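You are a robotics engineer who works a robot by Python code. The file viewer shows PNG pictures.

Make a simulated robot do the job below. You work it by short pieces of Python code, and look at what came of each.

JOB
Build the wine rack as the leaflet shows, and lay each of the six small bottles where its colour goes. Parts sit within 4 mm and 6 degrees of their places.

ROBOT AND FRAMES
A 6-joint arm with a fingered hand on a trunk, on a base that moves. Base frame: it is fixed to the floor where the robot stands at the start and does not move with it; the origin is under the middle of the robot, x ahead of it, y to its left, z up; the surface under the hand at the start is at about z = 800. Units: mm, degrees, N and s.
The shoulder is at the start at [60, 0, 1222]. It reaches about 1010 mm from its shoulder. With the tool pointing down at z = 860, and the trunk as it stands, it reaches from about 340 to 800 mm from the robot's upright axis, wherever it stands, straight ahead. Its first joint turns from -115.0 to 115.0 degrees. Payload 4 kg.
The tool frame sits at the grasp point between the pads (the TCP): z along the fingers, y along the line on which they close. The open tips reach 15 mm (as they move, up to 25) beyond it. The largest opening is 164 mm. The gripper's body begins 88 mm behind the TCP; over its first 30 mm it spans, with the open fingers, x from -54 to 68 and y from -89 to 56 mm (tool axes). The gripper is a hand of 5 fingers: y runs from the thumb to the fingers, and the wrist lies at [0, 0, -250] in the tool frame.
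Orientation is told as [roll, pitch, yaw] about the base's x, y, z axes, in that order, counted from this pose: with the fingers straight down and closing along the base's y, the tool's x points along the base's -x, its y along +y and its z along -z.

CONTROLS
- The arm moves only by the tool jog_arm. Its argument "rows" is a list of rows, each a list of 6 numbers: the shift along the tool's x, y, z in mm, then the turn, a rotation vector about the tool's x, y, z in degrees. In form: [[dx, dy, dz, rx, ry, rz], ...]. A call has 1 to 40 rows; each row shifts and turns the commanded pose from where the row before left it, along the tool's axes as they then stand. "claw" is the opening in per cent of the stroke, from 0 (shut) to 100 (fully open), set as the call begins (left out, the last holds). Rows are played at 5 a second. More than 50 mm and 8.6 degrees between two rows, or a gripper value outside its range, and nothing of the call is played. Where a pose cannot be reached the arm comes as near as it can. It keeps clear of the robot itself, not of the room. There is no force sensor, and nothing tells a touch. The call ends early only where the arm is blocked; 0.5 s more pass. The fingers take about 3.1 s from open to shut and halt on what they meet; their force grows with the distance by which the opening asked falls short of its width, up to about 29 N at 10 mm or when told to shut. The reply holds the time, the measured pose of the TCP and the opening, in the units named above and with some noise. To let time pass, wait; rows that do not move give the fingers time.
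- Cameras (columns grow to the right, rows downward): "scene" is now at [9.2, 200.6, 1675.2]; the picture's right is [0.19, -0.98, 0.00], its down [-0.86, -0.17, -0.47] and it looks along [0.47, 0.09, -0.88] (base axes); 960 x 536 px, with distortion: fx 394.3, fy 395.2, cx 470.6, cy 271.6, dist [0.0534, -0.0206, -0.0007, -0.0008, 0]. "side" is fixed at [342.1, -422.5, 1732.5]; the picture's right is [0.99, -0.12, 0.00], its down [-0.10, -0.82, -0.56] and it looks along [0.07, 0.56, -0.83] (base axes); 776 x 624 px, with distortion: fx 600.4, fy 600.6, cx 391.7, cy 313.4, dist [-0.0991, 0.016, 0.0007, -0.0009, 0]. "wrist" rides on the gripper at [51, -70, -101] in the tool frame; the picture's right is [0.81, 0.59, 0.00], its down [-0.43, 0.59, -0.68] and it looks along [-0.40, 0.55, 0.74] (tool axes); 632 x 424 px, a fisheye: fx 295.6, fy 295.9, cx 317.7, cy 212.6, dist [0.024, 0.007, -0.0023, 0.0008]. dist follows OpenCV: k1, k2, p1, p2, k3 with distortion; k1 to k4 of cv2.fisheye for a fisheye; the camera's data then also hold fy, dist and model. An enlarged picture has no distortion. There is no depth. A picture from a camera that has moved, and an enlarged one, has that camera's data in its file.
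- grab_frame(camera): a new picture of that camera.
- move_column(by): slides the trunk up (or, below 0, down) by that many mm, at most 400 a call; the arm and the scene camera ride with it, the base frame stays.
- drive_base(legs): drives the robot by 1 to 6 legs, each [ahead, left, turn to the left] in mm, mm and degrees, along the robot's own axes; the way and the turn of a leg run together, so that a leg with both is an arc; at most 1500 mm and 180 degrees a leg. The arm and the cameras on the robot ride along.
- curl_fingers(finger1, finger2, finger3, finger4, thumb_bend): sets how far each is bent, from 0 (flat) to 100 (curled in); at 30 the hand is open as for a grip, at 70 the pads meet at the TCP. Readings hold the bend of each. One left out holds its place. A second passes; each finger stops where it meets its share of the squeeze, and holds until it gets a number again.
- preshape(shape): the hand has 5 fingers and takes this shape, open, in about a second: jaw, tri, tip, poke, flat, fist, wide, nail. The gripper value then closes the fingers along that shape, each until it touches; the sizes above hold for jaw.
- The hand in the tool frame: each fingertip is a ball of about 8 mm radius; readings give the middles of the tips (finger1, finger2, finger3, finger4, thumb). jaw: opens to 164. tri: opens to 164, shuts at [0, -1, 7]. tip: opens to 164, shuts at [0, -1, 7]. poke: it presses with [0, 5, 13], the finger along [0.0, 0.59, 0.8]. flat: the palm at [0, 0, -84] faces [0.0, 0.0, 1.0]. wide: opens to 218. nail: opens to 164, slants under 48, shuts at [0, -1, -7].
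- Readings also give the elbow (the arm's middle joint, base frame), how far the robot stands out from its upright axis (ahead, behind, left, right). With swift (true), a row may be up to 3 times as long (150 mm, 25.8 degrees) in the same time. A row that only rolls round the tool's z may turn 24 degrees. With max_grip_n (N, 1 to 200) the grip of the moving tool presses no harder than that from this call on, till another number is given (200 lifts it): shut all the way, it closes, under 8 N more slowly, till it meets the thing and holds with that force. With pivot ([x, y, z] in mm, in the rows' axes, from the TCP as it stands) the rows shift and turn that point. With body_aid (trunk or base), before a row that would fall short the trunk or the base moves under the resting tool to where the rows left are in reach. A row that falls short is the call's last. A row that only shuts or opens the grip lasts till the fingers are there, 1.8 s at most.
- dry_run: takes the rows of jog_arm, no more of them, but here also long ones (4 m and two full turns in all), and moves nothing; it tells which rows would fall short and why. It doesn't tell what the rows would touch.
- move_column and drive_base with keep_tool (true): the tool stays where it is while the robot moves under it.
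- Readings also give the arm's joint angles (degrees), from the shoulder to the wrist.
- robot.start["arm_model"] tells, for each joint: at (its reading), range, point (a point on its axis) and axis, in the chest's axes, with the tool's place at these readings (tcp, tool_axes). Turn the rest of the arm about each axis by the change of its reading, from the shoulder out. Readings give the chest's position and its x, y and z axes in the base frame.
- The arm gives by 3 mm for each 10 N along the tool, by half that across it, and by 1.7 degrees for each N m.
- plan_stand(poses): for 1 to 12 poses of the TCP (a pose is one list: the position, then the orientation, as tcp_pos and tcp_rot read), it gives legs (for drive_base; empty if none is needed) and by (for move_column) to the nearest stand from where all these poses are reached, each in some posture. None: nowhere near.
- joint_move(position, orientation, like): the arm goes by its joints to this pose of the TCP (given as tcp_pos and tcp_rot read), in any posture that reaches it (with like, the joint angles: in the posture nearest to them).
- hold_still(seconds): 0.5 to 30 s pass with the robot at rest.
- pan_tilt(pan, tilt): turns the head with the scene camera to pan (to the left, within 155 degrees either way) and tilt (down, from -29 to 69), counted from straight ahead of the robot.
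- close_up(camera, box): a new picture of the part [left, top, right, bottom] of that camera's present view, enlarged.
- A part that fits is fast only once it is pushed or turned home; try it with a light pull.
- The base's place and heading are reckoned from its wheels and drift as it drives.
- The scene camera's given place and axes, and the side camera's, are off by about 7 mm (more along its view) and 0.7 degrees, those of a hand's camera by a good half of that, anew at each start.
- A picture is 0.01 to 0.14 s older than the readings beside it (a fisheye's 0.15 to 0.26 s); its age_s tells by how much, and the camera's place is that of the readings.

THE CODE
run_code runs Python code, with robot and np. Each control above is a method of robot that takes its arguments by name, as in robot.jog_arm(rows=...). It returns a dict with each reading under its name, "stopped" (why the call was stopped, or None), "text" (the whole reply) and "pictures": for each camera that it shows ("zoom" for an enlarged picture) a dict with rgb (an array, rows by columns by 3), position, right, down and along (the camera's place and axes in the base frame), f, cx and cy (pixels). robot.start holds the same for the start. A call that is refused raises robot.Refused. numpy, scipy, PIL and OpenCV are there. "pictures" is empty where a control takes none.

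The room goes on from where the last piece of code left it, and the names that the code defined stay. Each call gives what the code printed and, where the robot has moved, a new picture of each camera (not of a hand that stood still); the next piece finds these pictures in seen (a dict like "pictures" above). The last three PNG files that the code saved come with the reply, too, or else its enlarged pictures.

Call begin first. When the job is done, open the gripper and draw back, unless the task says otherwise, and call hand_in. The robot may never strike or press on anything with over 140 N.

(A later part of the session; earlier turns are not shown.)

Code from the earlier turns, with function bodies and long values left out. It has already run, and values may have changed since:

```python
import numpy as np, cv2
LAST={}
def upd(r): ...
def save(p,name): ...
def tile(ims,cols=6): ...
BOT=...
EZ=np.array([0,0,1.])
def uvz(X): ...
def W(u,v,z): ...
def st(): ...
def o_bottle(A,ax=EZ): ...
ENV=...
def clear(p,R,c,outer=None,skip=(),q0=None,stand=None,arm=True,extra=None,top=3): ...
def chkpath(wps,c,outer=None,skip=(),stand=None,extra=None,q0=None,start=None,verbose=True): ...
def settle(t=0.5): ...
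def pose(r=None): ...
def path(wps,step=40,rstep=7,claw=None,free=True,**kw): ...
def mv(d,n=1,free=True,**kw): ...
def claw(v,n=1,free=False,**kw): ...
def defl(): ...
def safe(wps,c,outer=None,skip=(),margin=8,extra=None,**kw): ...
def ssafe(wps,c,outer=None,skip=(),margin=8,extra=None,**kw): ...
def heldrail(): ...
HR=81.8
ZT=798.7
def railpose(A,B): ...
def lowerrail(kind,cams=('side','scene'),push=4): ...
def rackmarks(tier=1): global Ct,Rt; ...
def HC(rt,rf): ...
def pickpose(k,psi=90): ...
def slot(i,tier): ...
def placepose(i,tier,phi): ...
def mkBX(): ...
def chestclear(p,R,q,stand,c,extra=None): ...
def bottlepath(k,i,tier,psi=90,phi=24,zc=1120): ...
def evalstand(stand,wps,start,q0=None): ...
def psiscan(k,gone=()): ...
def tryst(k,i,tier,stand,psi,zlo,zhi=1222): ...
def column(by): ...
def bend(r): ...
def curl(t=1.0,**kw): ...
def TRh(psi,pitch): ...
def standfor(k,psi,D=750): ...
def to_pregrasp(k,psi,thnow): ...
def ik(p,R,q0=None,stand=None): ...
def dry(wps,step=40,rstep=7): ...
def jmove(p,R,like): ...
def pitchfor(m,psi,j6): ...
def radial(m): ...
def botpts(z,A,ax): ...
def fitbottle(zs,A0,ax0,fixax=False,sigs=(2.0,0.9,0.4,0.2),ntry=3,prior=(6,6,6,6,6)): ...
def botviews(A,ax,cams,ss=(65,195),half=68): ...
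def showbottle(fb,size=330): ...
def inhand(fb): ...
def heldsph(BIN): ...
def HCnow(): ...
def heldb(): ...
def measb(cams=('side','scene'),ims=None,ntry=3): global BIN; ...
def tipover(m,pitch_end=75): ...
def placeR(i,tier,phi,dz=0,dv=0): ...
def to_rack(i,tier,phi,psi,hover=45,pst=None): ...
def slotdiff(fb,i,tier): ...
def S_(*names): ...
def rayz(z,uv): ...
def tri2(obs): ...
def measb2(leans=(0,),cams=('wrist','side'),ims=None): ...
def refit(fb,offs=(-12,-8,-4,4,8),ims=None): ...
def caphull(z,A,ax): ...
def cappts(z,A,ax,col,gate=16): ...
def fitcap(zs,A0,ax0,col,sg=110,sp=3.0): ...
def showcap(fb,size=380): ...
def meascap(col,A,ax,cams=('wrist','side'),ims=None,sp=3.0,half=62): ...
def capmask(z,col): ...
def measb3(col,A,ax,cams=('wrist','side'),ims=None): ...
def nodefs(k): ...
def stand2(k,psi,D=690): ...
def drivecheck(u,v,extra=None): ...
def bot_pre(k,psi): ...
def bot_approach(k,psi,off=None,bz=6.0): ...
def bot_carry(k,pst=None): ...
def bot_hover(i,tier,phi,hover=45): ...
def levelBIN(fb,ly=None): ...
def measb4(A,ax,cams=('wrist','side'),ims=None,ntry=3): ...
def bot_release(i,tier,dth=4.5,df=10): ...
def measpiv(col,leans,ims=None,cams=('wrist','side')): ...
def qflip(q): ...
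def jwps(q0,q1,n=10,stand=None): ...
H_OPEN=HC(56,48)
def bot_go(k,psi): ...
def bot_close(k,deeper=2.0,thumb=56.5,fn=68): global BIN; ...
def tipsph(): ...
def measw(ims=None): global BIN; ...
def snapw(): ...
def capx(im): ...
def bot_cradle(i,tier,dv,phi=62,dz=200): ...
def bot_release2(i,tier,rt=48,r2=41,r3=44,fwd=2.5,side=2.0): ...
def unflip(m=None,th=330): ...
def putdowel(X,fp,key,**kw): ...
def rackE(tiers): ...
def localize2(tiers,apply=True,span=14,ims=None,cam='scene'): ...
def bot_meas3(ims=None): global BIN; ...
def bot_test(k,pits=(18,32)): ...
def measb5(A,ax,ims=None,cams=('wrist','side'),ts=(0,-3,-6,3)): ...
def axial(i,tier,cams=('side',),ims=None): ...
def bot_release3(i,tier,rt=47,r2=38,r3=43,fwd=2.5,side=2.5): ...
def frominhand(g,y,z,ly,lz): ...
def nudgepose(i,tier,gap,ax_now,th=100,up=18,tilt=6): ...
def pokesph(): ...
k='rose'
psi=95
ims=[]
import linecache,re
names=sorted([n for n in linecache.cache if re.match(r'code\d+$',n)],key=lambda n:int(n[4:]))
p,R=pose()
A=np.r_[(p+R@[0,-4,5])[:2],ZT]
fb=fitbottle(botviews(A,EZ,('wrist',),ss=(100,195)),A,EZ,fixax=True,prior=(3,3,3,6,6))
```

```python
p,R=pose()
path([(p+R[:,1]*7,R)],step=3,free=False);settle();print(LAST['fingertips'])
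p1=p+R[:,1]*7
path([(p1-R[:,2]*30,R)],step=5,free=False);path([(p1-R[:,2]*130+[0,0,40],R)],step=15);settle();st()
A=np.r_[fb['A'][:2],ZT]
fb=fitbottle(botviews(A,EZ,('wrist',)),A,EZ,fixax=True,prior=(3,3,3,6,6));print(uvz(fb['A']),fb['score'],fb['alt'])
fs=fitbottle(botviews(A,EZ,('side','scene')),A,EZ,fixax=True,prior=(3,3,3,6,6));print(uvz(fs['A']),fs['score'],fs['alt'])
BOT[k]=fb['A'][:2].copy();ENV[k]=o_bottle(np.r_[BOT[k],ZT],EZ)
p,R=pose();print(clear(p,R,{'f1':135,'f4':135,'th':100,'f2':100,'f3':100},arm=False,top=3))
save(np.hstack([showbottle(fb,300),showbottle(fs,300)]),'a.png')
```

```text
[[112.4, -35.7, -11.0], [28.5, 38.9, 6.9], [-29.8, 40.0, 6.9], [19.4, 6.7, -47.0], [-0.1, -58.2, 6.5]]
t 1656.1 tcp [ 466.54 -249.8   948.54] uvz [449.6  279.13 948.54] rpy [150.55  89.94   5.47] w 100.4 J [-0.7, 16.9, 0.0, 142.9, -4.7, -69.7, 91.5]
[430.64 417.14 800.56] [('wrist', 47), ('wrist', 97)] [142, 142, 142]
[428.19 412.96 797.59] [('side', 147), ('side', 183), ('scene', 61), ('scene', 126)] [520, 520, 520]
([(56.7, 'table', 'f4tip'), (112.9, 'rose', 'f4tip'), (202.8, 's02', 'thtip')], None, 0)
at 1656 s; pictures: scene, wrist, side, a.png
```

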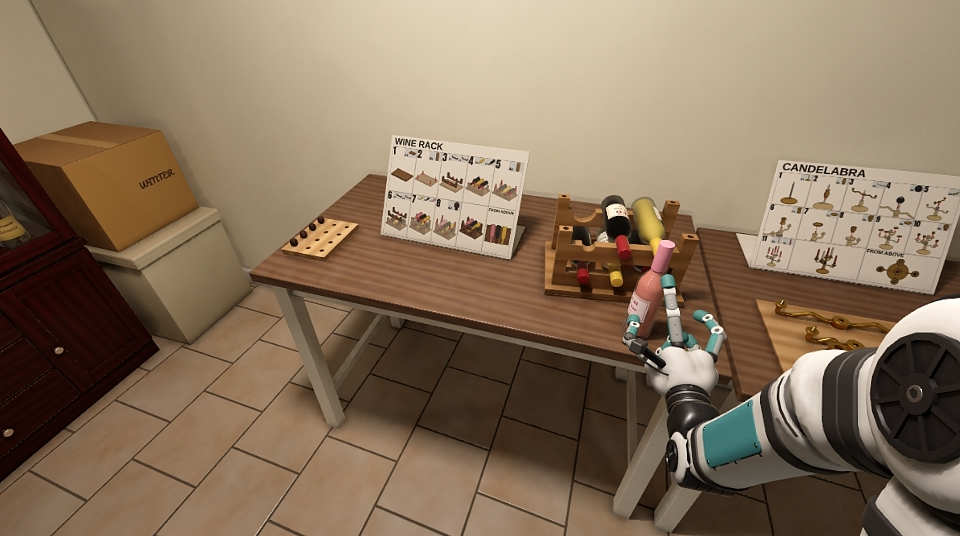

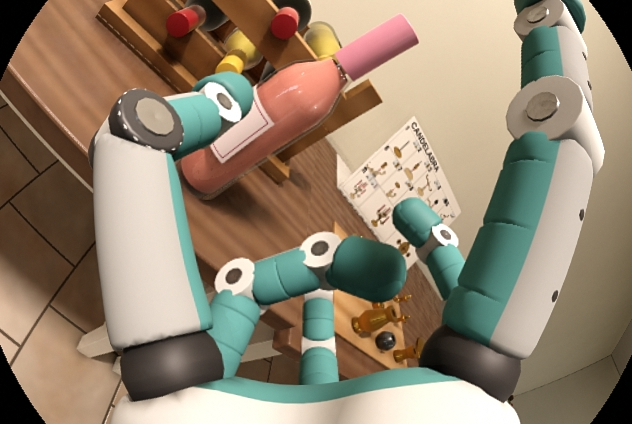

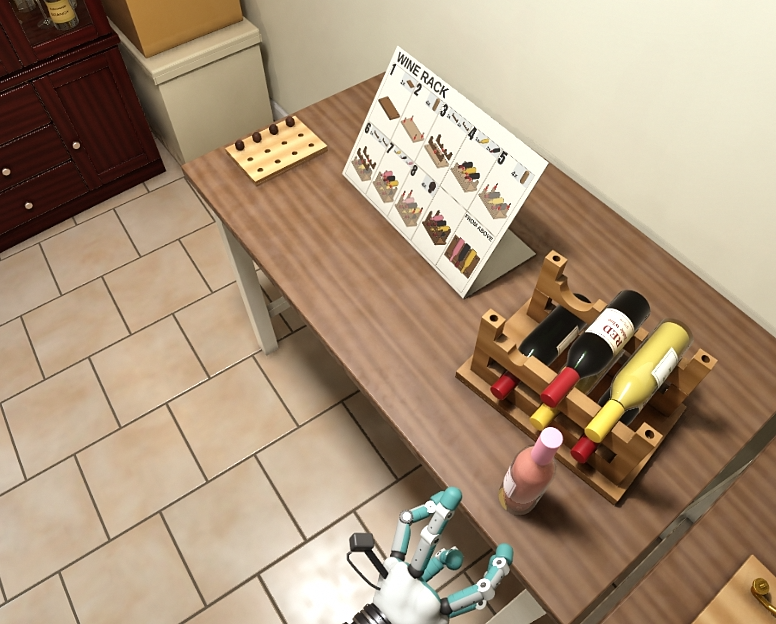

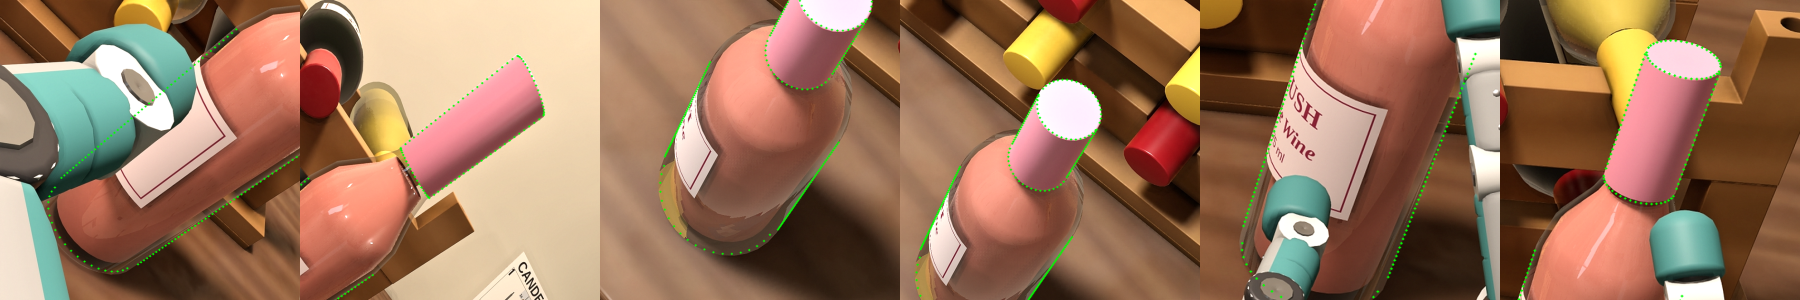

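```python
upd(robot.preshape(shape='tri'));claw(50,2,max_grip_n=200);settle(1.5);print(LAST['fingertips'])
curl(2.5,finger1=0,finger4=100,finger2=bend(48),finger3=bend(48),thumb_bend=bend(56))
HG=95;BOT[k]=W(429.5,414.5,0)[:2];ENV[k]=o_bottle(np.r_[BOT[k],ZT],EZ)
pg,Rg=pickpose(k,psi);print(clear(pg,Rg,H_OPEN,arm=False,top=2,skip=(k,)))
safe([(pg-Rg[:,2]*120+[0,0,10],Rg)],H_OPEN,step=12)
fb=bot_approach(k,psi,None,bz=3.0);print(LAST['fingertips'],defl());st()
```

```text
[[113.2, -36.2, -11.1], [28.2, 40.3, 6.0], [-29.1, 40.6, 6.0], [-112.9, -37.7, -11.2], [0.6, -49.6, 7.5]]
bend [0.0, 50.0, 50.0, 96.0, 46.0] tips [[117.2, -38.1, -15.6], [28.2, 40.3, 6.0], [-29.1, 40.6, 6.0], [21.6, 6.9, -38.7], [-0.7, -57.5, 7.3]]
([(41.2, 'table', 'palm'), (75.4, 's01', 'thtip')], None, 0)
path [(67.5, 'table', 'f3'), (88.8, 'rose', 'thtip'), (195.3, 's01', 'thtip'), (195.7, 's02', 'thtip')] ikerr 0.0 qmin [ -0.  22. 139.  -5. -76.  91.] qmax [ -0.  27. 141.  -5. -74.  91.]
path [(35.4, 'rose', 'thtip'), (43.3, 'table', 'f3'), (134.7, 's01', 'thtip'), (138.9, 's02', 'thtip')] ikerr 0.0 qmin [ -1.  29. 129.  -5. -76.  91.] qmax [ -0.  33. 137.  -4. -72.  91.]
wrist [2.54 0.53 0.34] [('wrist', 43), ('wrist', 78)] [122, 122, 104]
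wrist [ 2.39 -1.49 -2.72] [('wrist', 75), ('wrist', 51)] [121, 121, 97]
bottle in tool [ -0.21 -11.34   5.09] [('wrist', 44), ('wrist', 43)] [86, 86, 86]
[[117.2, -38.1, -15.6], [28.2, 40.3, 6.0], [-29.1, 40.6, 6.0], [19.6, 6.8, -47.8], [-0.7, -57.5, 7.3]] [ 0.9  -0.58  0.16]
t 1672.8 tcp [ 575.07 -176.76  896.14] uvz [440.62 409.64 896.14] rpy [  41.2    89.99 -103.8 ] w 105.0 J [-1.6, 36.8, 0.0, 118.5, -3.9, -65.3, 91.5]
at 1673 s; pictures: scene, wrist, side, z1.png
```

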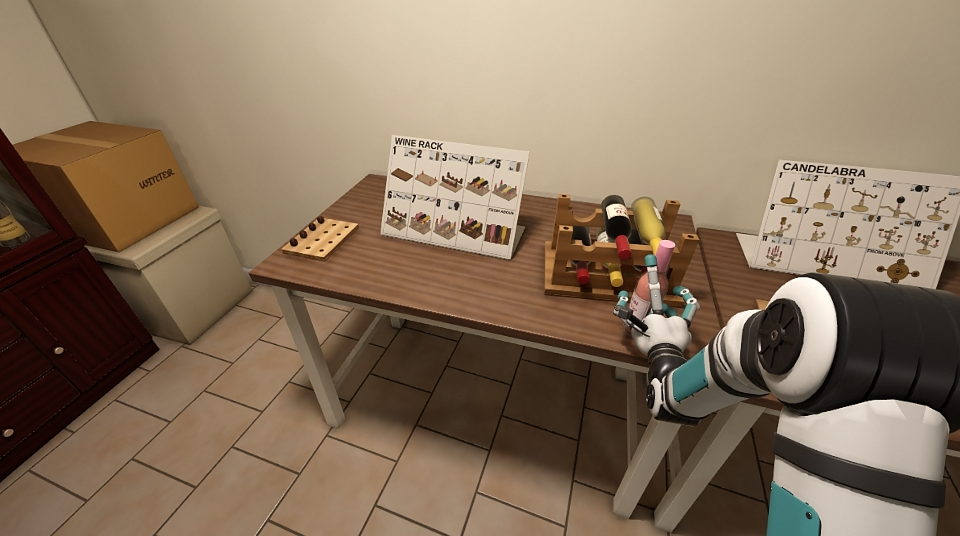

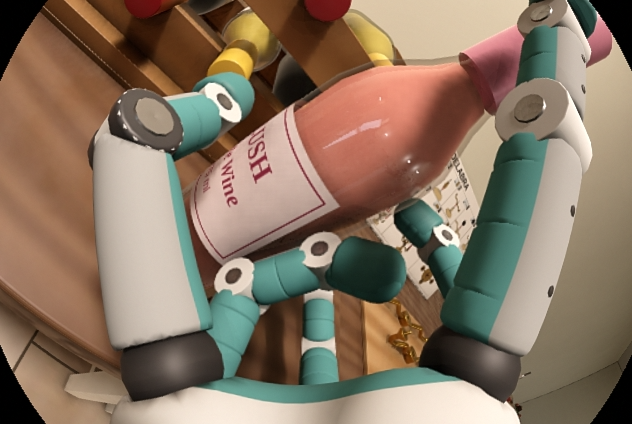

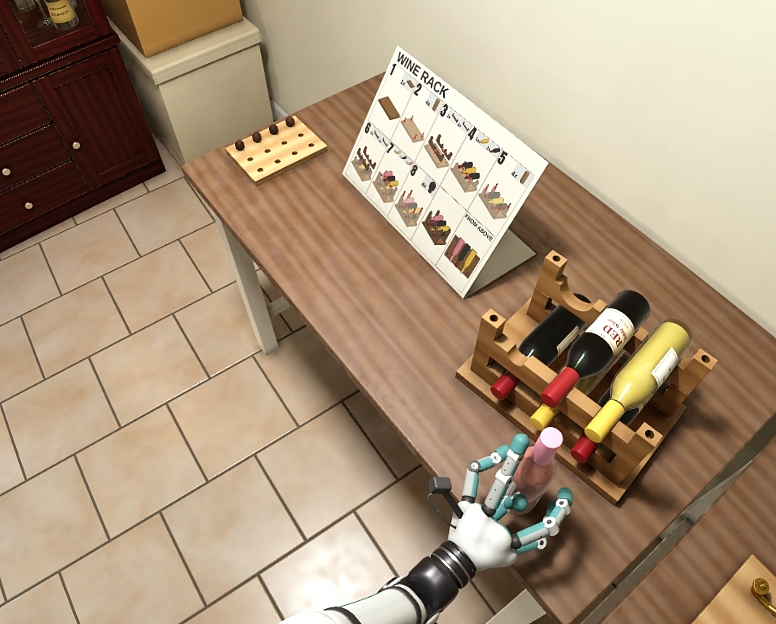

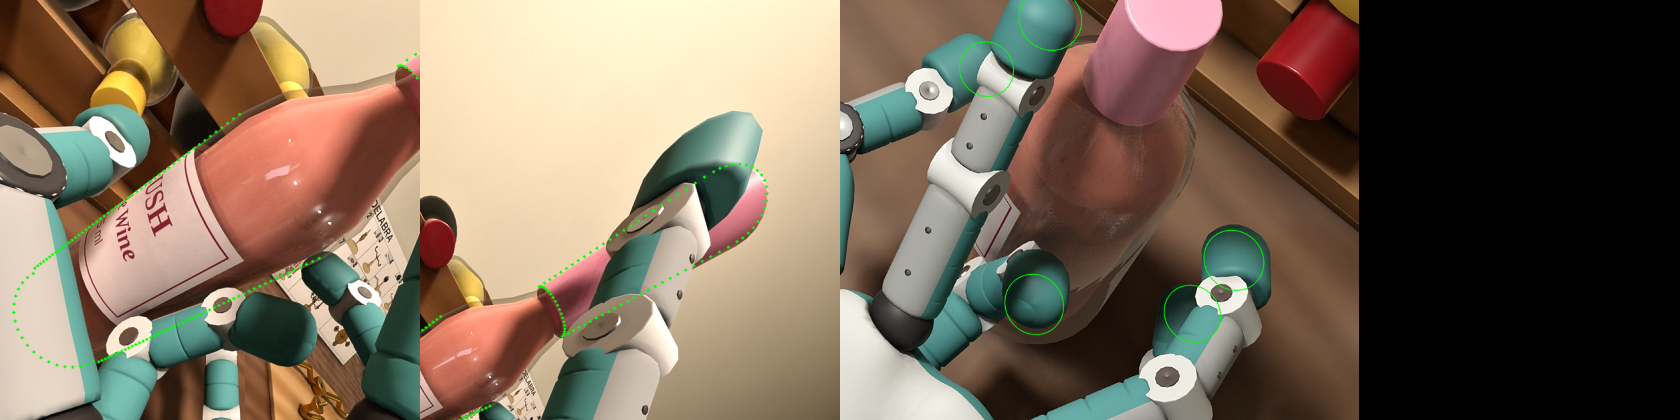

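```python
p,R=pose();mv(R[:,1]*1.0+R[:,2]*0.8,2,max_grip_n=200);settle()
def wmeas(A,ax=EZ,fix=False):
    f=fitbottle(botviews(A,ax,('wrist',),ss=(100,195)),A,ax,fixax=fix,prior=(3,3,3,2,2));inhand(f);return f
f0=wmeas(fb['A'],fix=True)
curl(1.5,finger2=68,finger3=68,thumb_bend=56.5);print(defl());settle(2.0);print(LAST['bend'],LAST['fingertips'],defl())
p,R=pose();t=np.array(LAST['fingertips']);f1=wmeas(p+R@[-HG,t[4,1]+36,5])
for d in(5,7):
    mv([0,0,d],5,free=False);settle(1.5);print(defl(),LAST['bend'],LAST['fingertips'])
    p,R=pose();t=np.array(LAST['fingertips']);f2=wmeas(p+R@[-HG-1,t[4,1]+36,5])
save(np.hstack([showbottle(f1,350),showbottle(f2,350)]),'a.png')
```

```text
in hand: grip at 94.9 axis y,z [-11.74   5.16] lean y,z [ 0.02 -0.03] [('wrist', 43), ('wrist', 42)] [85, 77, 78]
bend [0.0, 52.0, 54.0, 100.0, 54.0] tips [[117.2, -38.1, -15.6], [26.9, 28.5, 17.2], [-21.0, 28.7, 15.3], [21.7, 6.4, -48.7], [0.2, -38.7, 5.6]]
[-2.28 -1.21 -0.57]
[0.0, 52.0, 55.0, 100.0, 55.0] [[117.2, -38.1, -15.6], [27.8, 26.0, 15.9], [-19.8, 26.8, 15.7], [18.0, 7.7, -47.9], [0.2, -40.6, 7.8]] [-0.23 -0.66 -0.97]
in hand: grip at 94.0 axis y,z [-4.84  6.4 ] lean y,z [-0.34 -0.59] [('wrist', 30), ('wrist', 63)] [92, 74, 78]
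[ 0.22 -0.21 -2.57] [0.0, 53.0, 55.0, 100.0, 55.0] [[117.2, -38.1, -15.6], [26.0, 25.1, 17.4], [-21.1, 27.2, 14.8], [20.8, 7.4, -45.6], [0.2, -42.8, 8.3]]
in hand: grip at 96.0 axis y,z [-1.88  7.66] lean y,z [-1.8  -0.08] [('wrist', 33), ('wrist', 50)] [72, 77, 73]
[-0.23 -0.21 -0.17] [0.0, 53.0, 54.0, 100.0, 55.0] [[117.2, -38.1, -15.6], [26.0, 25.1, 17.4], [-20.7, 27.9, 15.4], [20.8, 7.3, -48.2], [-0.2, -42.8, 8.8]]
in hand: grip at 97.0 axis y,z [-2.36  8.71] lean y,z [-1.31  0.69] [('wrist', 35), ('wrist', 47)] [77, 75, 75]
at 1685 s; pictures: scene, wrist, side, a.png
```

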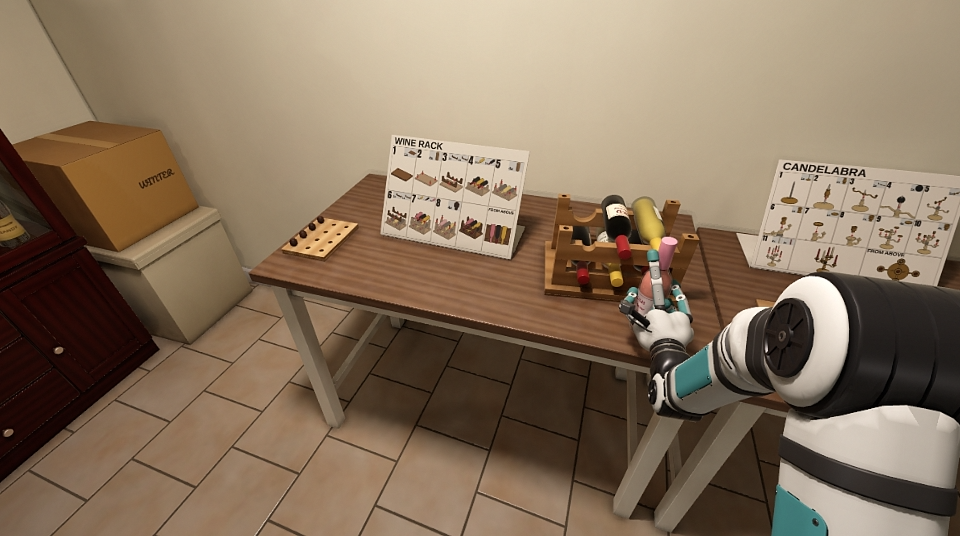

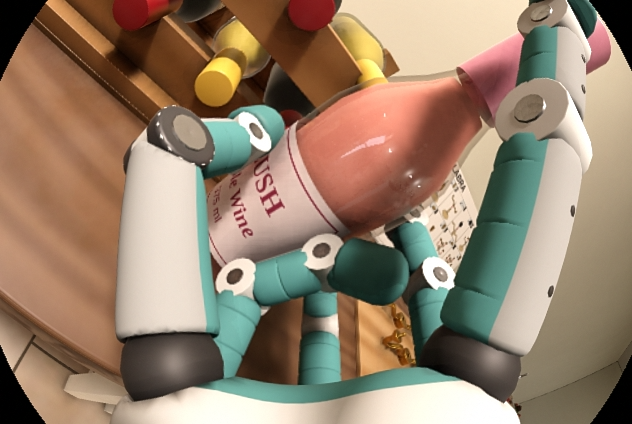

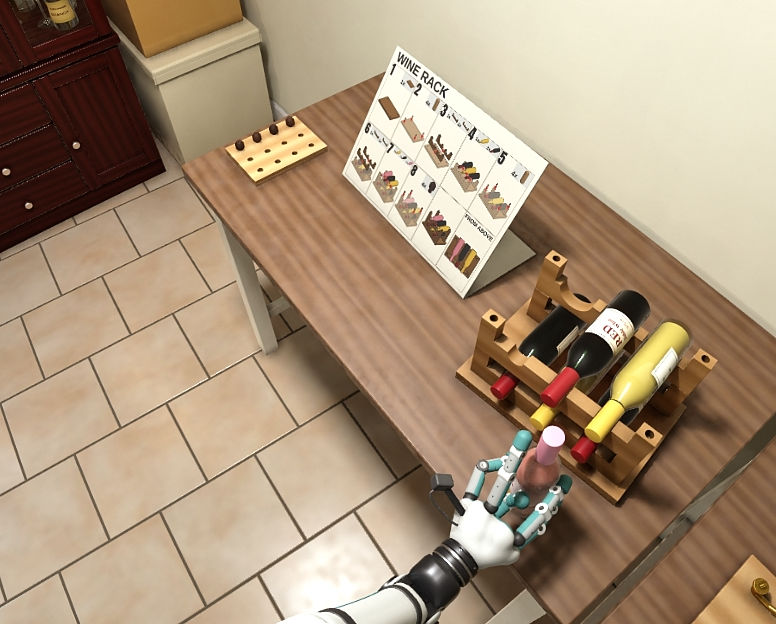

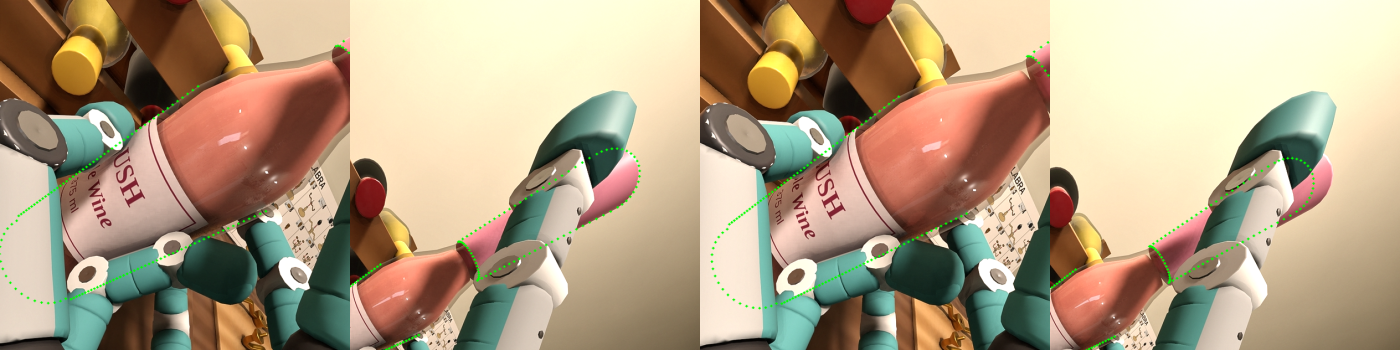

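```python
BIN=(np.array([-97.,-6,5]),np.array([1.,0,0]))
bot_test(k)
```

```text
[[117.2, -38.1, -15.6], [25.8, 27.0, 15.9], [-20.8, 29.7, 15.0], [21.3, 8.0, -46.7], [0.5, -39.7, 7.7]]
[[117.2, -38.1, -15.6], [25.8, 27.0, 15.9], [-20.8, 29.7, 15.0], [21.3, 8.0, -46.7], [0.5, -39.7, 7.7]]
in hand: grip at 100.3 axis y,z [-8.92  6.38] lean y,z [-0.97 -2.18] [('side', 105), ('side', 121), ('scene', 17), ('scene', 27), ('wrist', 7), ('wrist', 34)] [314]
path [(6.7, 'table', 'held'), (48.3, 's12', 'held'), (54.3, 's02', 'held'), (60.6, 's11', 'held')] ikerr 0.0 qmin [ -2.  25. 118.  -6. -50.  92.] qmax [ -2.  30. 119.  -5. -35.  94.]
18 [[117.2, -38.1, -15.6], [25.8, 27.0, 15.9], [-20.2, 30.4, 15.1], [21.3, 8.0, -46.7], [0.5, -39.7, 7.7]] -35.2
path [(13.3, 'table', 'held'), (37.3, 's12', 'held'), (46.0, 's02', 'held'), (59.8, 'N2', 'held')] ikerr 0.1 qmin [ -2.  22. 112. -13. -24.  96.] qmax [ -2.  23. 115.  -8. -13. 101.]
32 [[117.2, -38.1, -15.6], [25.8, 27.0, 15.9], [-20.2, 30.4, 15.1], [21.3, 8.0, -46.7], [0.5, -39.7, 7.7]] -13.0
in hand: grip at 100.6 axis y,z [-3.85  7.93] lean y,z [-2.88 -3.02] [('side', 44), ('side', 124), ('scene', 27), ('scene', 90), ('wrist', 11), ('wrist', 39)] [335]
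path [(11.2, 'table', 'held'), (45.0, 's12', 'held'), (51.6, 's02', 'held'), (54.1, 's11', 'held')] ikerr 0.1 qmin [ -2.  24. 116.  -7. -63.  92.] qmax [ -2.  34. 119.  -4. -26.  95.]
at 1706 s; pictures: scene, wrist, side, z2.png
```

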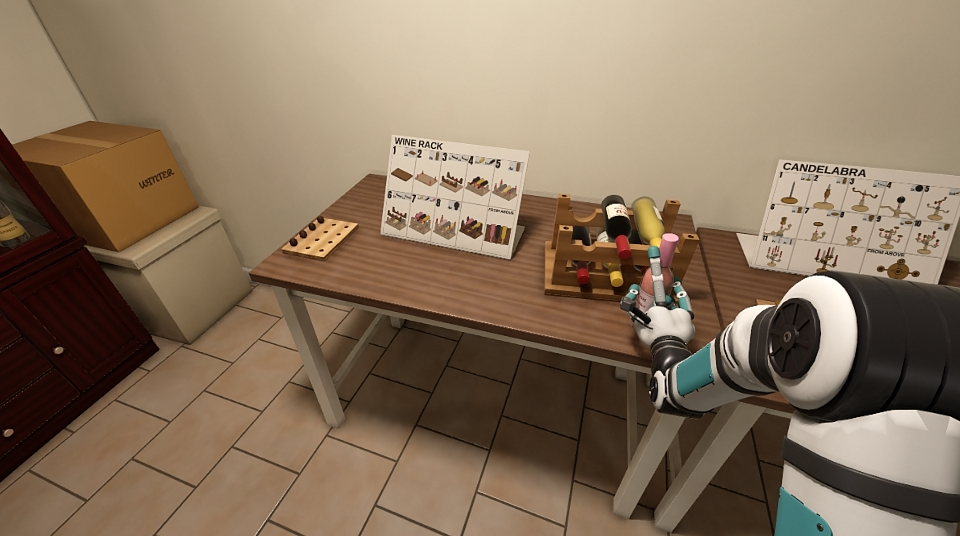

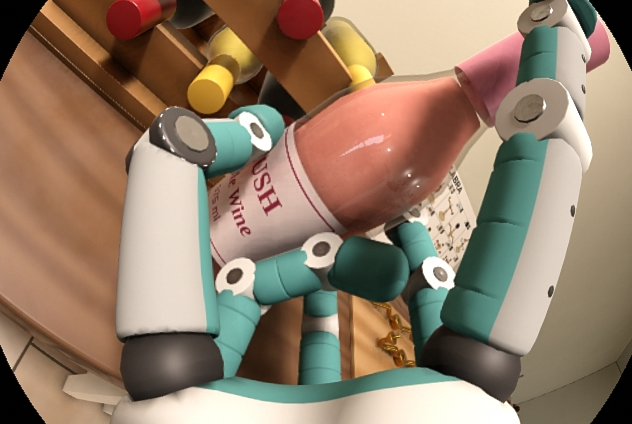

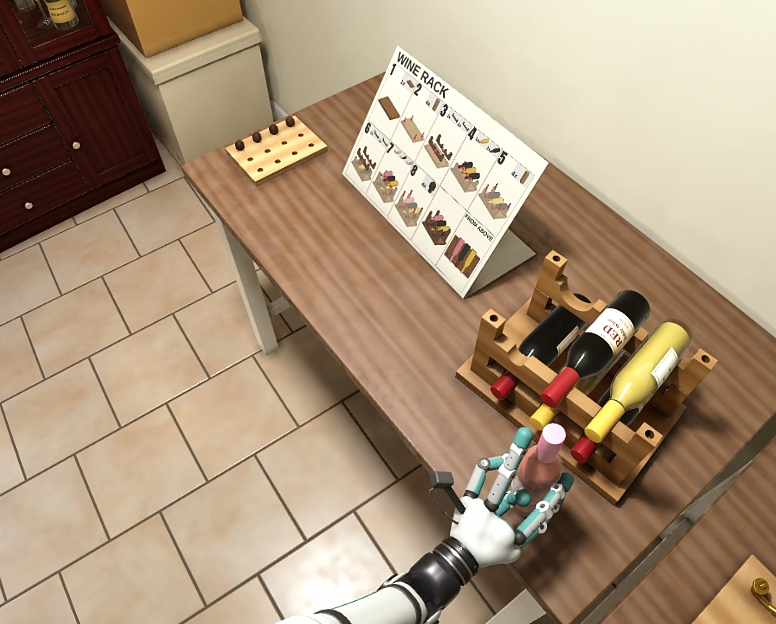

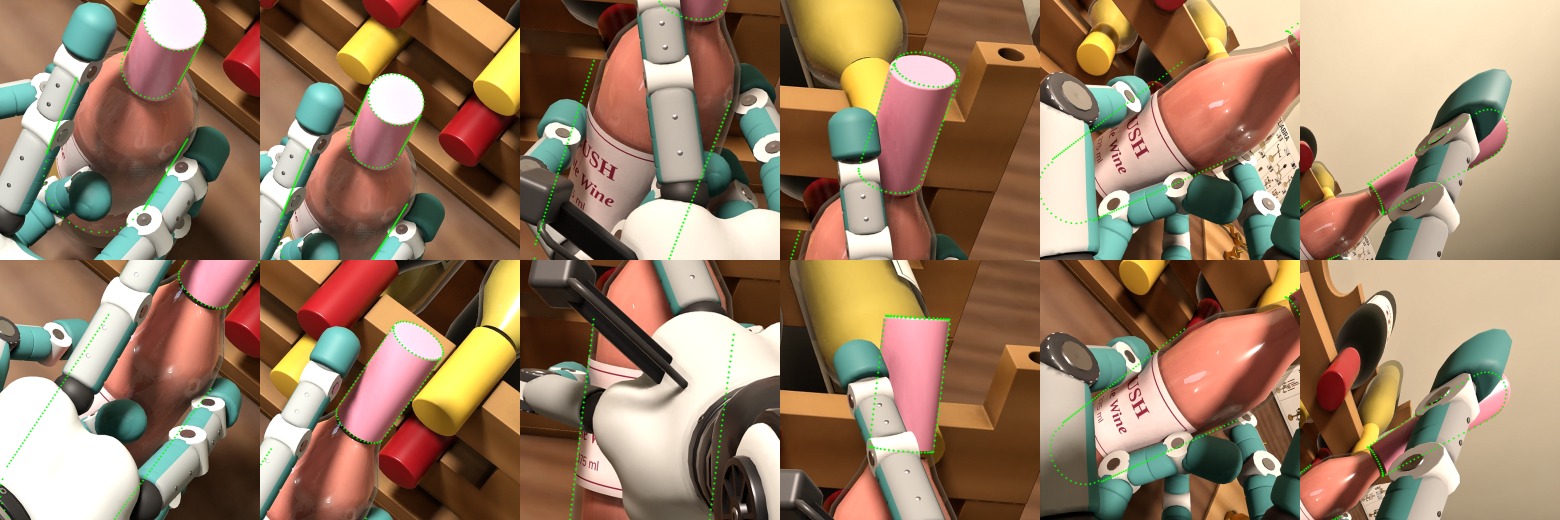

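```python
a_=np.array([1,-0.025,-0.03]);a_/=np.linalg.norm(a_);BIN=(np.array([0,-4.,6.5])-a_*99.5,a_)
bot_carry(k)
hs=heldsph(BIN);pp,Rp=placeR(-1,2,62,200-HR*0.6,-40);q1,e=ik(pp,Rp,[0,40,0,100,125,-45,130]);print(q1,e,uvz(pp))
wps=jwps(LAST['joint angles'],q1,9);wps[-1]=(pp,Rp);chkpath(wps,HCnow(),extra=hs)
```

```text
path [(33.0, 'table', 'held'), (52.6, 's11', 'held'), (55.6, 's12', 'held'), (61.9, 's01', 'held')] ikerr 0.0 qmin [ -2.  21. 119.  -5. -63.  92.] qmax [ -1.  31. 132.  -4. -61.  92.]
chest 210.03524535689627
path [(197.2, 'other', 'held'), (204.4, 's12', 'held'), (212.6, 's02', 'held'), (213.5, 'N2', 'held')] ikerr 0.0 qmin [  0.   4. 135.  -3. -58.  90.] qmax [  4.  17. 141.   0. -43.  92.]
drive clearance (118.5, 'B2', 'held')
robot (array([203.39,  21.25]), np.float64(-0.5913019332560978)) None
localize ['FL', 'FR', 'BL'] shift [-2.8  -1.98] rot 0.092 res [0.18 0.1  0.12]
t 1721.1 tcp [ 688.22  104.9  1205.7 ] uvz [ 253.27  648.46 1205.7 ] rpy [  -0.4   77.8 -154.9] w 103.8 J [4.7, 4.1, 0.0, 140.6, -0.6, -42.6, 90.4]
[[117.2, -38.1, -15.6], [26.0, 27.6, 16.7], [-20.0, 31.3, 15.0], [21.3, 8.0, -46.7], [0.5, -39.7, 7.7]]
[-18.6   29.     0.   113.13 113.28 -72.49 142.69] 0.03742184335567511 [ 270.84  578.27 1096.53]
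path [(70.4, 'N2', 'f2'), (85.0, 'B2', 'f3'), (106.0, 'leaflet', 'f3'), (108.9, 's02', 'held')] ikerr 0.0 qmin [-19.   6. 113.   6. -72.  93.] qmax [  3.  29. 139. 113. -45. 143.]
at 1721 s; pictures: scene, wrist, side, 3480_zoom.png, 3481_zoom.png, 3482_zoom.png
```

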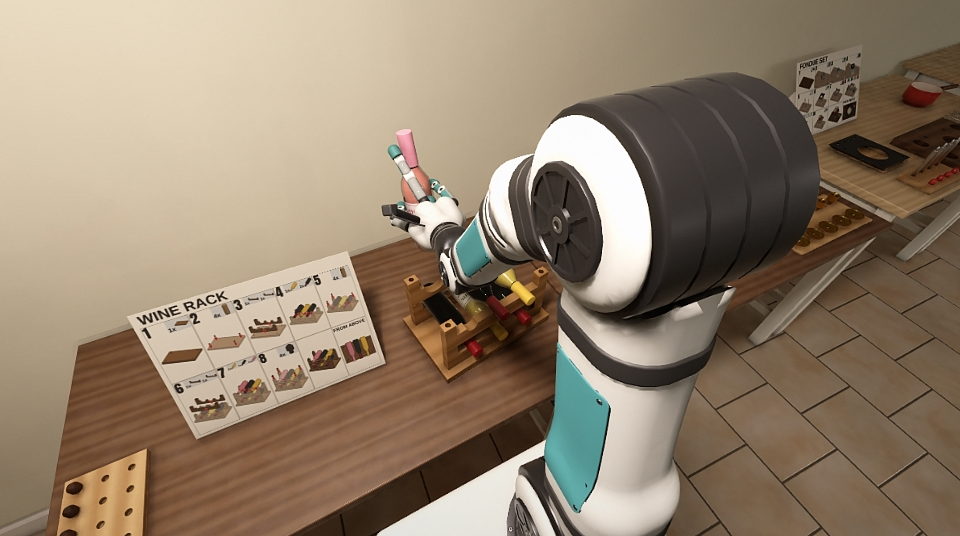

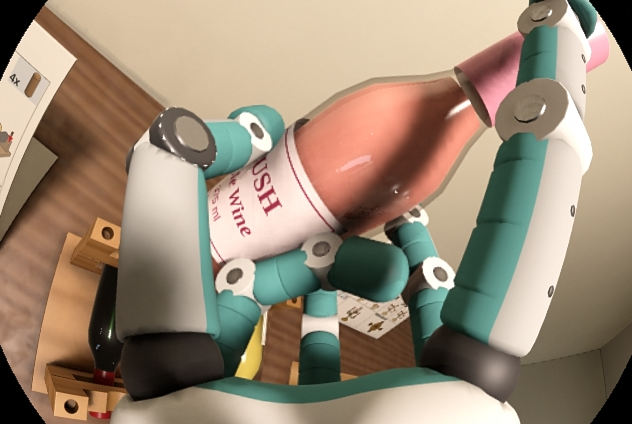

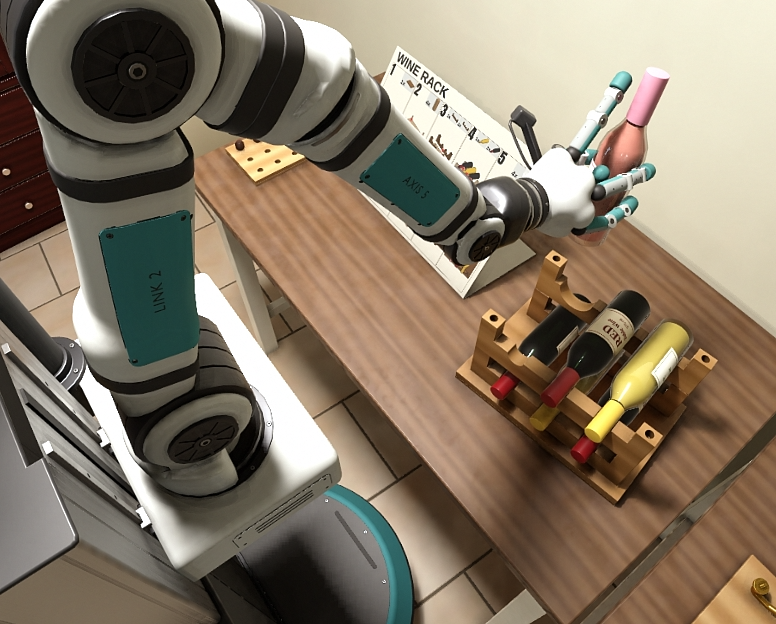

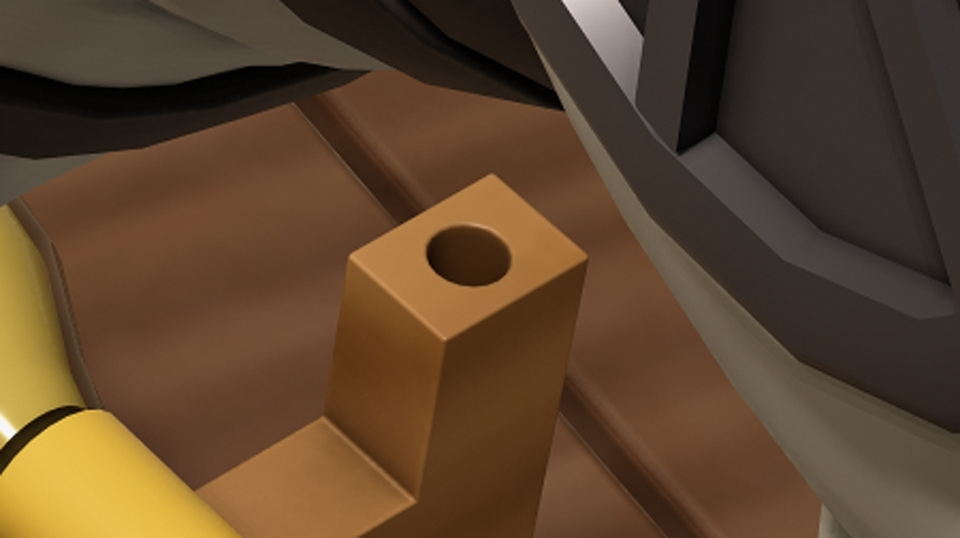

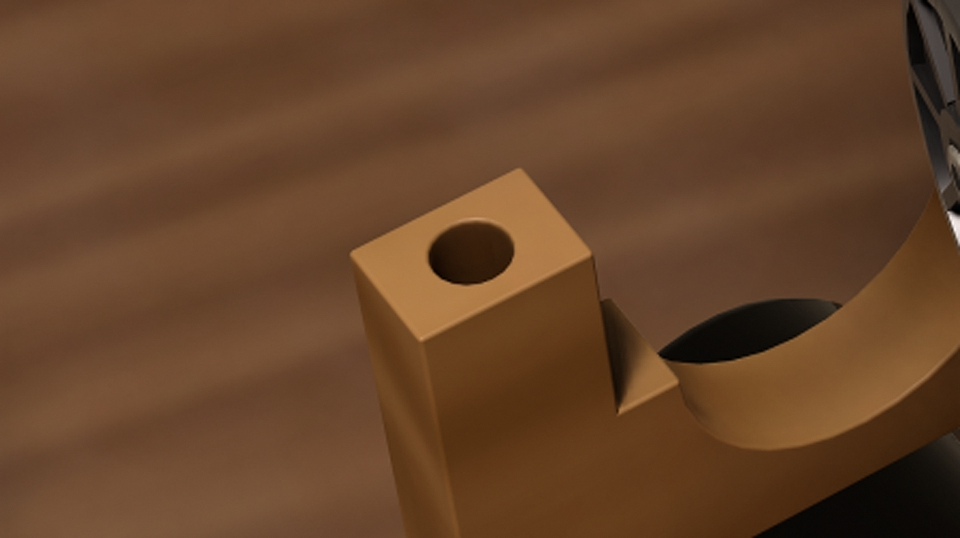

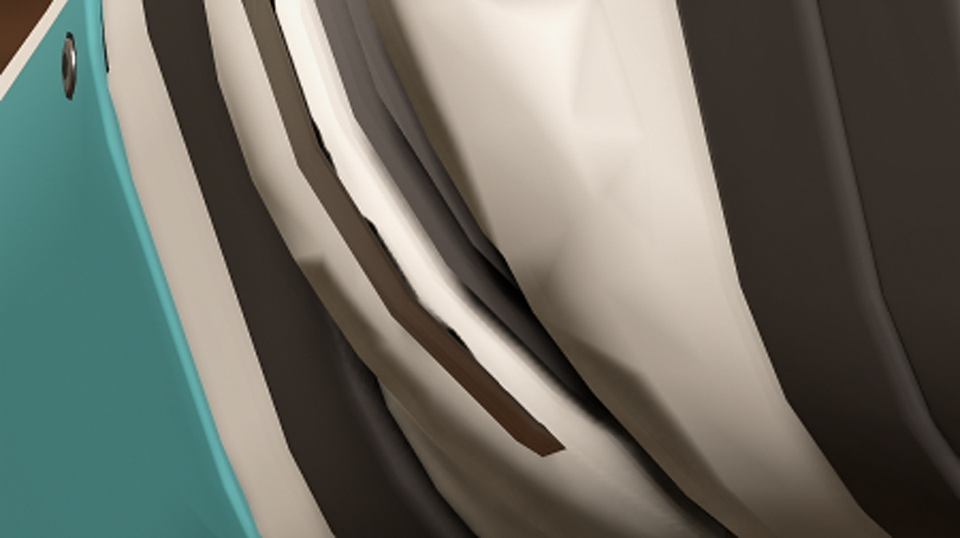

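```python
p,R=pose();ims=[];fb=measb5(p+R@BIN[0],R@BIN[1],ims);B_=inhand(fb)
if abs(B_[0][0]+99.5)<4: BIN=B_
hs=heldsph(BIN);pp,Rp=placeR(-1,2,62,200-HR*0.6,-40);q1,e=ik(pp,Rp,[0,40,0,100,125,-45,130])
wps=jwps(LAST['joint angles'],q1,9);wps[-1]=(pp,Rp)
safe(wps,HCnow(),extra=hs,margin=20,step=12,rstep=3);settle();st();print(LAST['fingertips'])
p,R=pose();fb=measb5(p+R@BIN[0],R@BIN[1],ims);B_=inhand(fb);save(tile(ims,1),'a.png')
```

```text
[(0, 168, 42), (-3, 164, 33), (-6, 150, 21), (3, 166, 41)]
in hand: grip at 99.7 axis y,z [-3.51  6.46] lean y,z [-2.87 -2.06] [('wrist', 18), ('wrist', 42), ('side', 25), ('side', 81)] [168]
path [(70.3, 'N2', 'f2'), (85.6, 'B2', 'f3'), (105.9, 'leaflet', 'f3'), (108.9, 's02', 'held')] ikerr 0.0 qmin [-19.   6. 113.   5. -72.  94.] qmax [  3.  29. 139. 113. -45. 144.]
t 1732.6 tcp [ 637.16   54.24 1097.04] uvz [ 271.6   578.92 1097.04] rpy [-61.93  -3.38  39.23] w 103.9 J [-18.4, 28.3, 0.0, 113.5, 113.4, -72.4, 143.7]
[[117.2, -38.1, -15.6], [27.7, 30.6, 17.4], [-17.5, 34.8, 14.6], [20.1, 6.2, -47.6], [0.2, -34.5, 8.5]]
[(0, 211, 40), (-3, 210, 40), (-6, 192, 22), (3, 209, 40)]
in hand: grip at 101.3 axis y,z [-4.19  2.35] lean y,z [-4.15 -1.33] [('wrist', 10), ('wrist', 40), ('side', 51), ('side', 108)] [211]
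at 1733 s; pictures: scene, wrist, side, a.png
```

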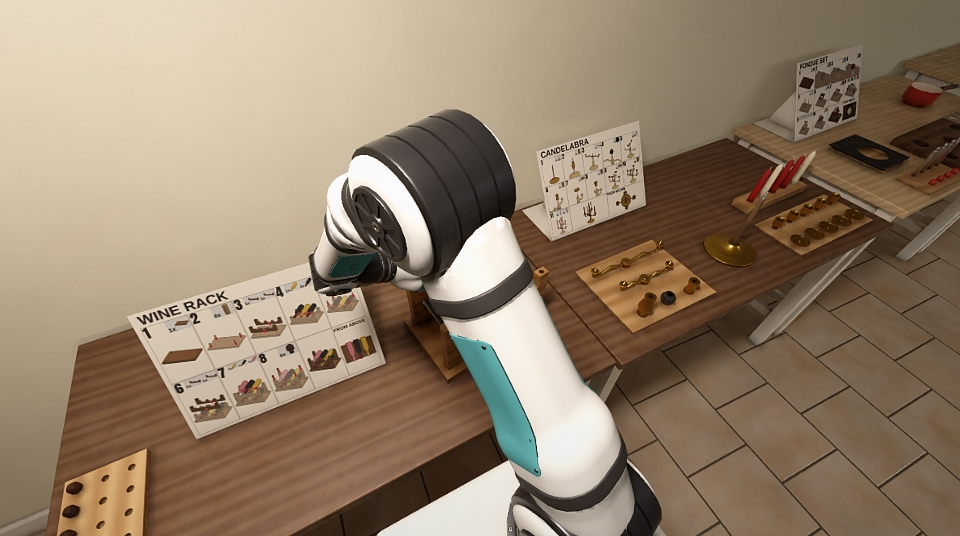

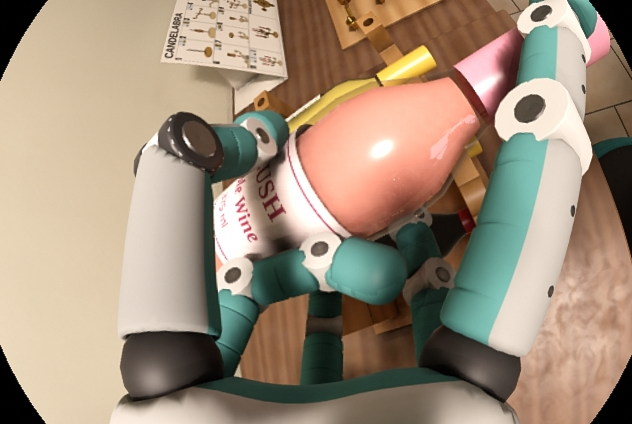

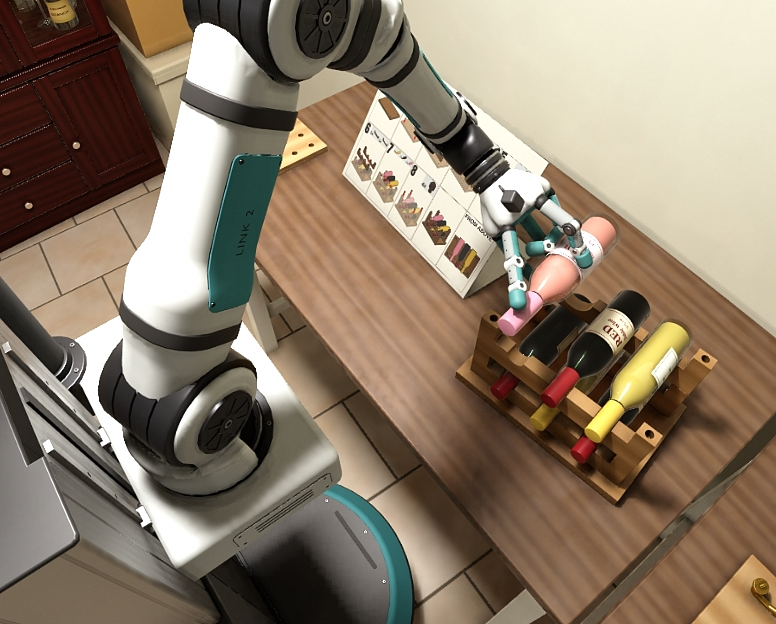

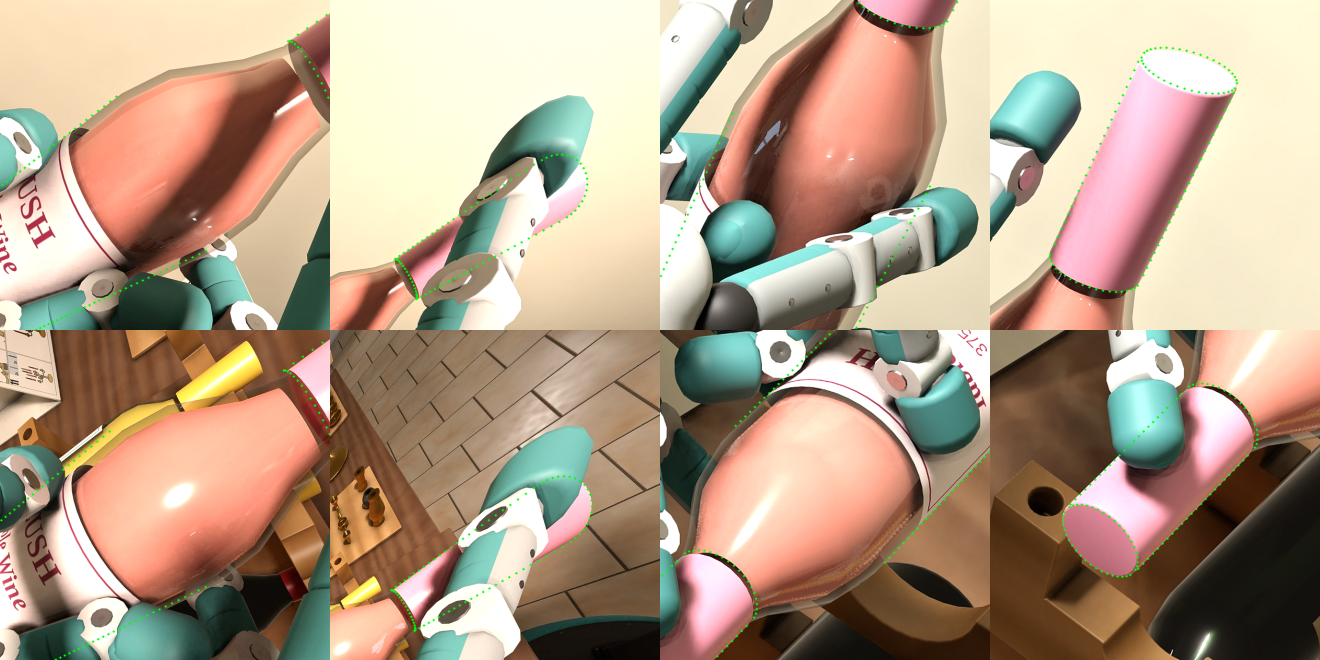

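```python
def mkBIN(g,y,z,ly,lz):
    a=np.array([1,np.tan(np.radians(ly)),np.tan(np.radians(lz))]);a/=np.linalg.norm(a);return np.array([0,y,z])-a*g,a
def measb6(B,ims=None,dl=((0,0),(-2,0),(2,0),(0,-2))):
    p,R=pose();a=B[1];g=-B[0][0]/a[0];c=B[0]+a*g;ly,lz=np.degrees(np.arctan(a[1:]/a[0]))
    zs=botviews(p+R@B[0],R@a,('wrist','side'),ss=(125,212),half=50);res=[]
    for dy,dz in dl:
        b=mkBIN(g,c[1],c[2],ly+dy,lz+dz);f=fitbottle(zs,p+R@b[0],R@b[1],ntry=1,sigs=(1.2,0.6,0.35,0.2),prior=(3,2,2,4,4));inhand(f);res.append(f)
    f=max(res,key=lambda f:max(f['alt']))
    if ims is not None: ims.append(showbottle(f,330))
    return f
BIN=mkBIN(100.5,0.5,6,-5.5,-2)
for dv in(-6,-9,-12): print(dv,clear(*placeR(-1,2,33,0,dv),HCnow(),arm=False,extra=tipsph(),top=3)[0])
ssafe([placeR(-1,2,56,100,-14),placeR(-1,2,44,52,-12)],HCnow(),extra=np.vstack([heldsph(BIN),tipsph()]),margin=3,step=12,rstep=2);settle();st();print(LAST['fingertips'])
ims=[];fb=measb6(BIN,ims);slotdiff(fb,-1,2);save(tile(ims,1),'a.png')
```

```text
-6 [(-1.4, 'B2', 'f3'), (11.2, 's02', 'held'), (14.8, 'N2', 'f1tip')]
-9 [(1.6, 'B2', 'f3'), (11.2, 's02', 'held'), (15.7, 'N2', 'f1tip')]
-12 [(4.6, 'B2', 'f3'), (11.2, 's02', 'held'), (17.0, 'N2', 'f1tip')]
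path [(9.4, 'B2', 'f3'), (27.4, 'N2', 'held'), (32.7, 's02', 'held'), (64.4, 's-11', 'held')] ikerr 0.0 qmin [-18.  30. 109. 114. -70. 141.] qmax [-12.  35. 112. 121. -55. 146.]
t 1737.0 tcp [ 659.91   69.05 1002.63] uvz [ 270.15  606.02 1002.63] rpy [-43.84  -5.26  36.31] w 103.9 J [-12.3, 34.5, 0.0, 109.3, 121.4, -54.6, 141.4]
[[117.2, -38.1, -15.6], [27.7, 30.6, 17.4], [-17.5, 34.8, 14.6], [20.1, 6.2, -47.6], [0.2, -34.5, 8.5]]
in hand: grip at 100.2 axis y,z [-0.76  4.57] lean y,z [-5.81 -2.06] [('wrist', 25), ('wrist', 45), ('side', 49), ('side', 98)] [218]
in hand: grip at 99.9 axis y,z [1.18 6.04] lean y,z [-6.79 -2.78] [('wrist', 26), ('wrist', 42), ('side', 51), ('side', 104)] [225]
in hand: grip at 102.6 axis y,z [-0.54  4.91] lean y,z [-4.53 -1.28] [('wrist', 26), ('wrist', 24), ('side', 44), ('side', 99)] [195]
in hand: grip at 101.1 axis y,z [1.66 6.31] lean y,z [-6.18 -2.35] [('wrist', 21), ('wrist', 23), ('side', 51), ('side', 107)] [203]
vs slot: at back rail [ -0.99 -11.85  49.99] at front rail [  0.03 -11.79  54.08]
at 1737 s; pictures: scene, wrist, side, a.png
```

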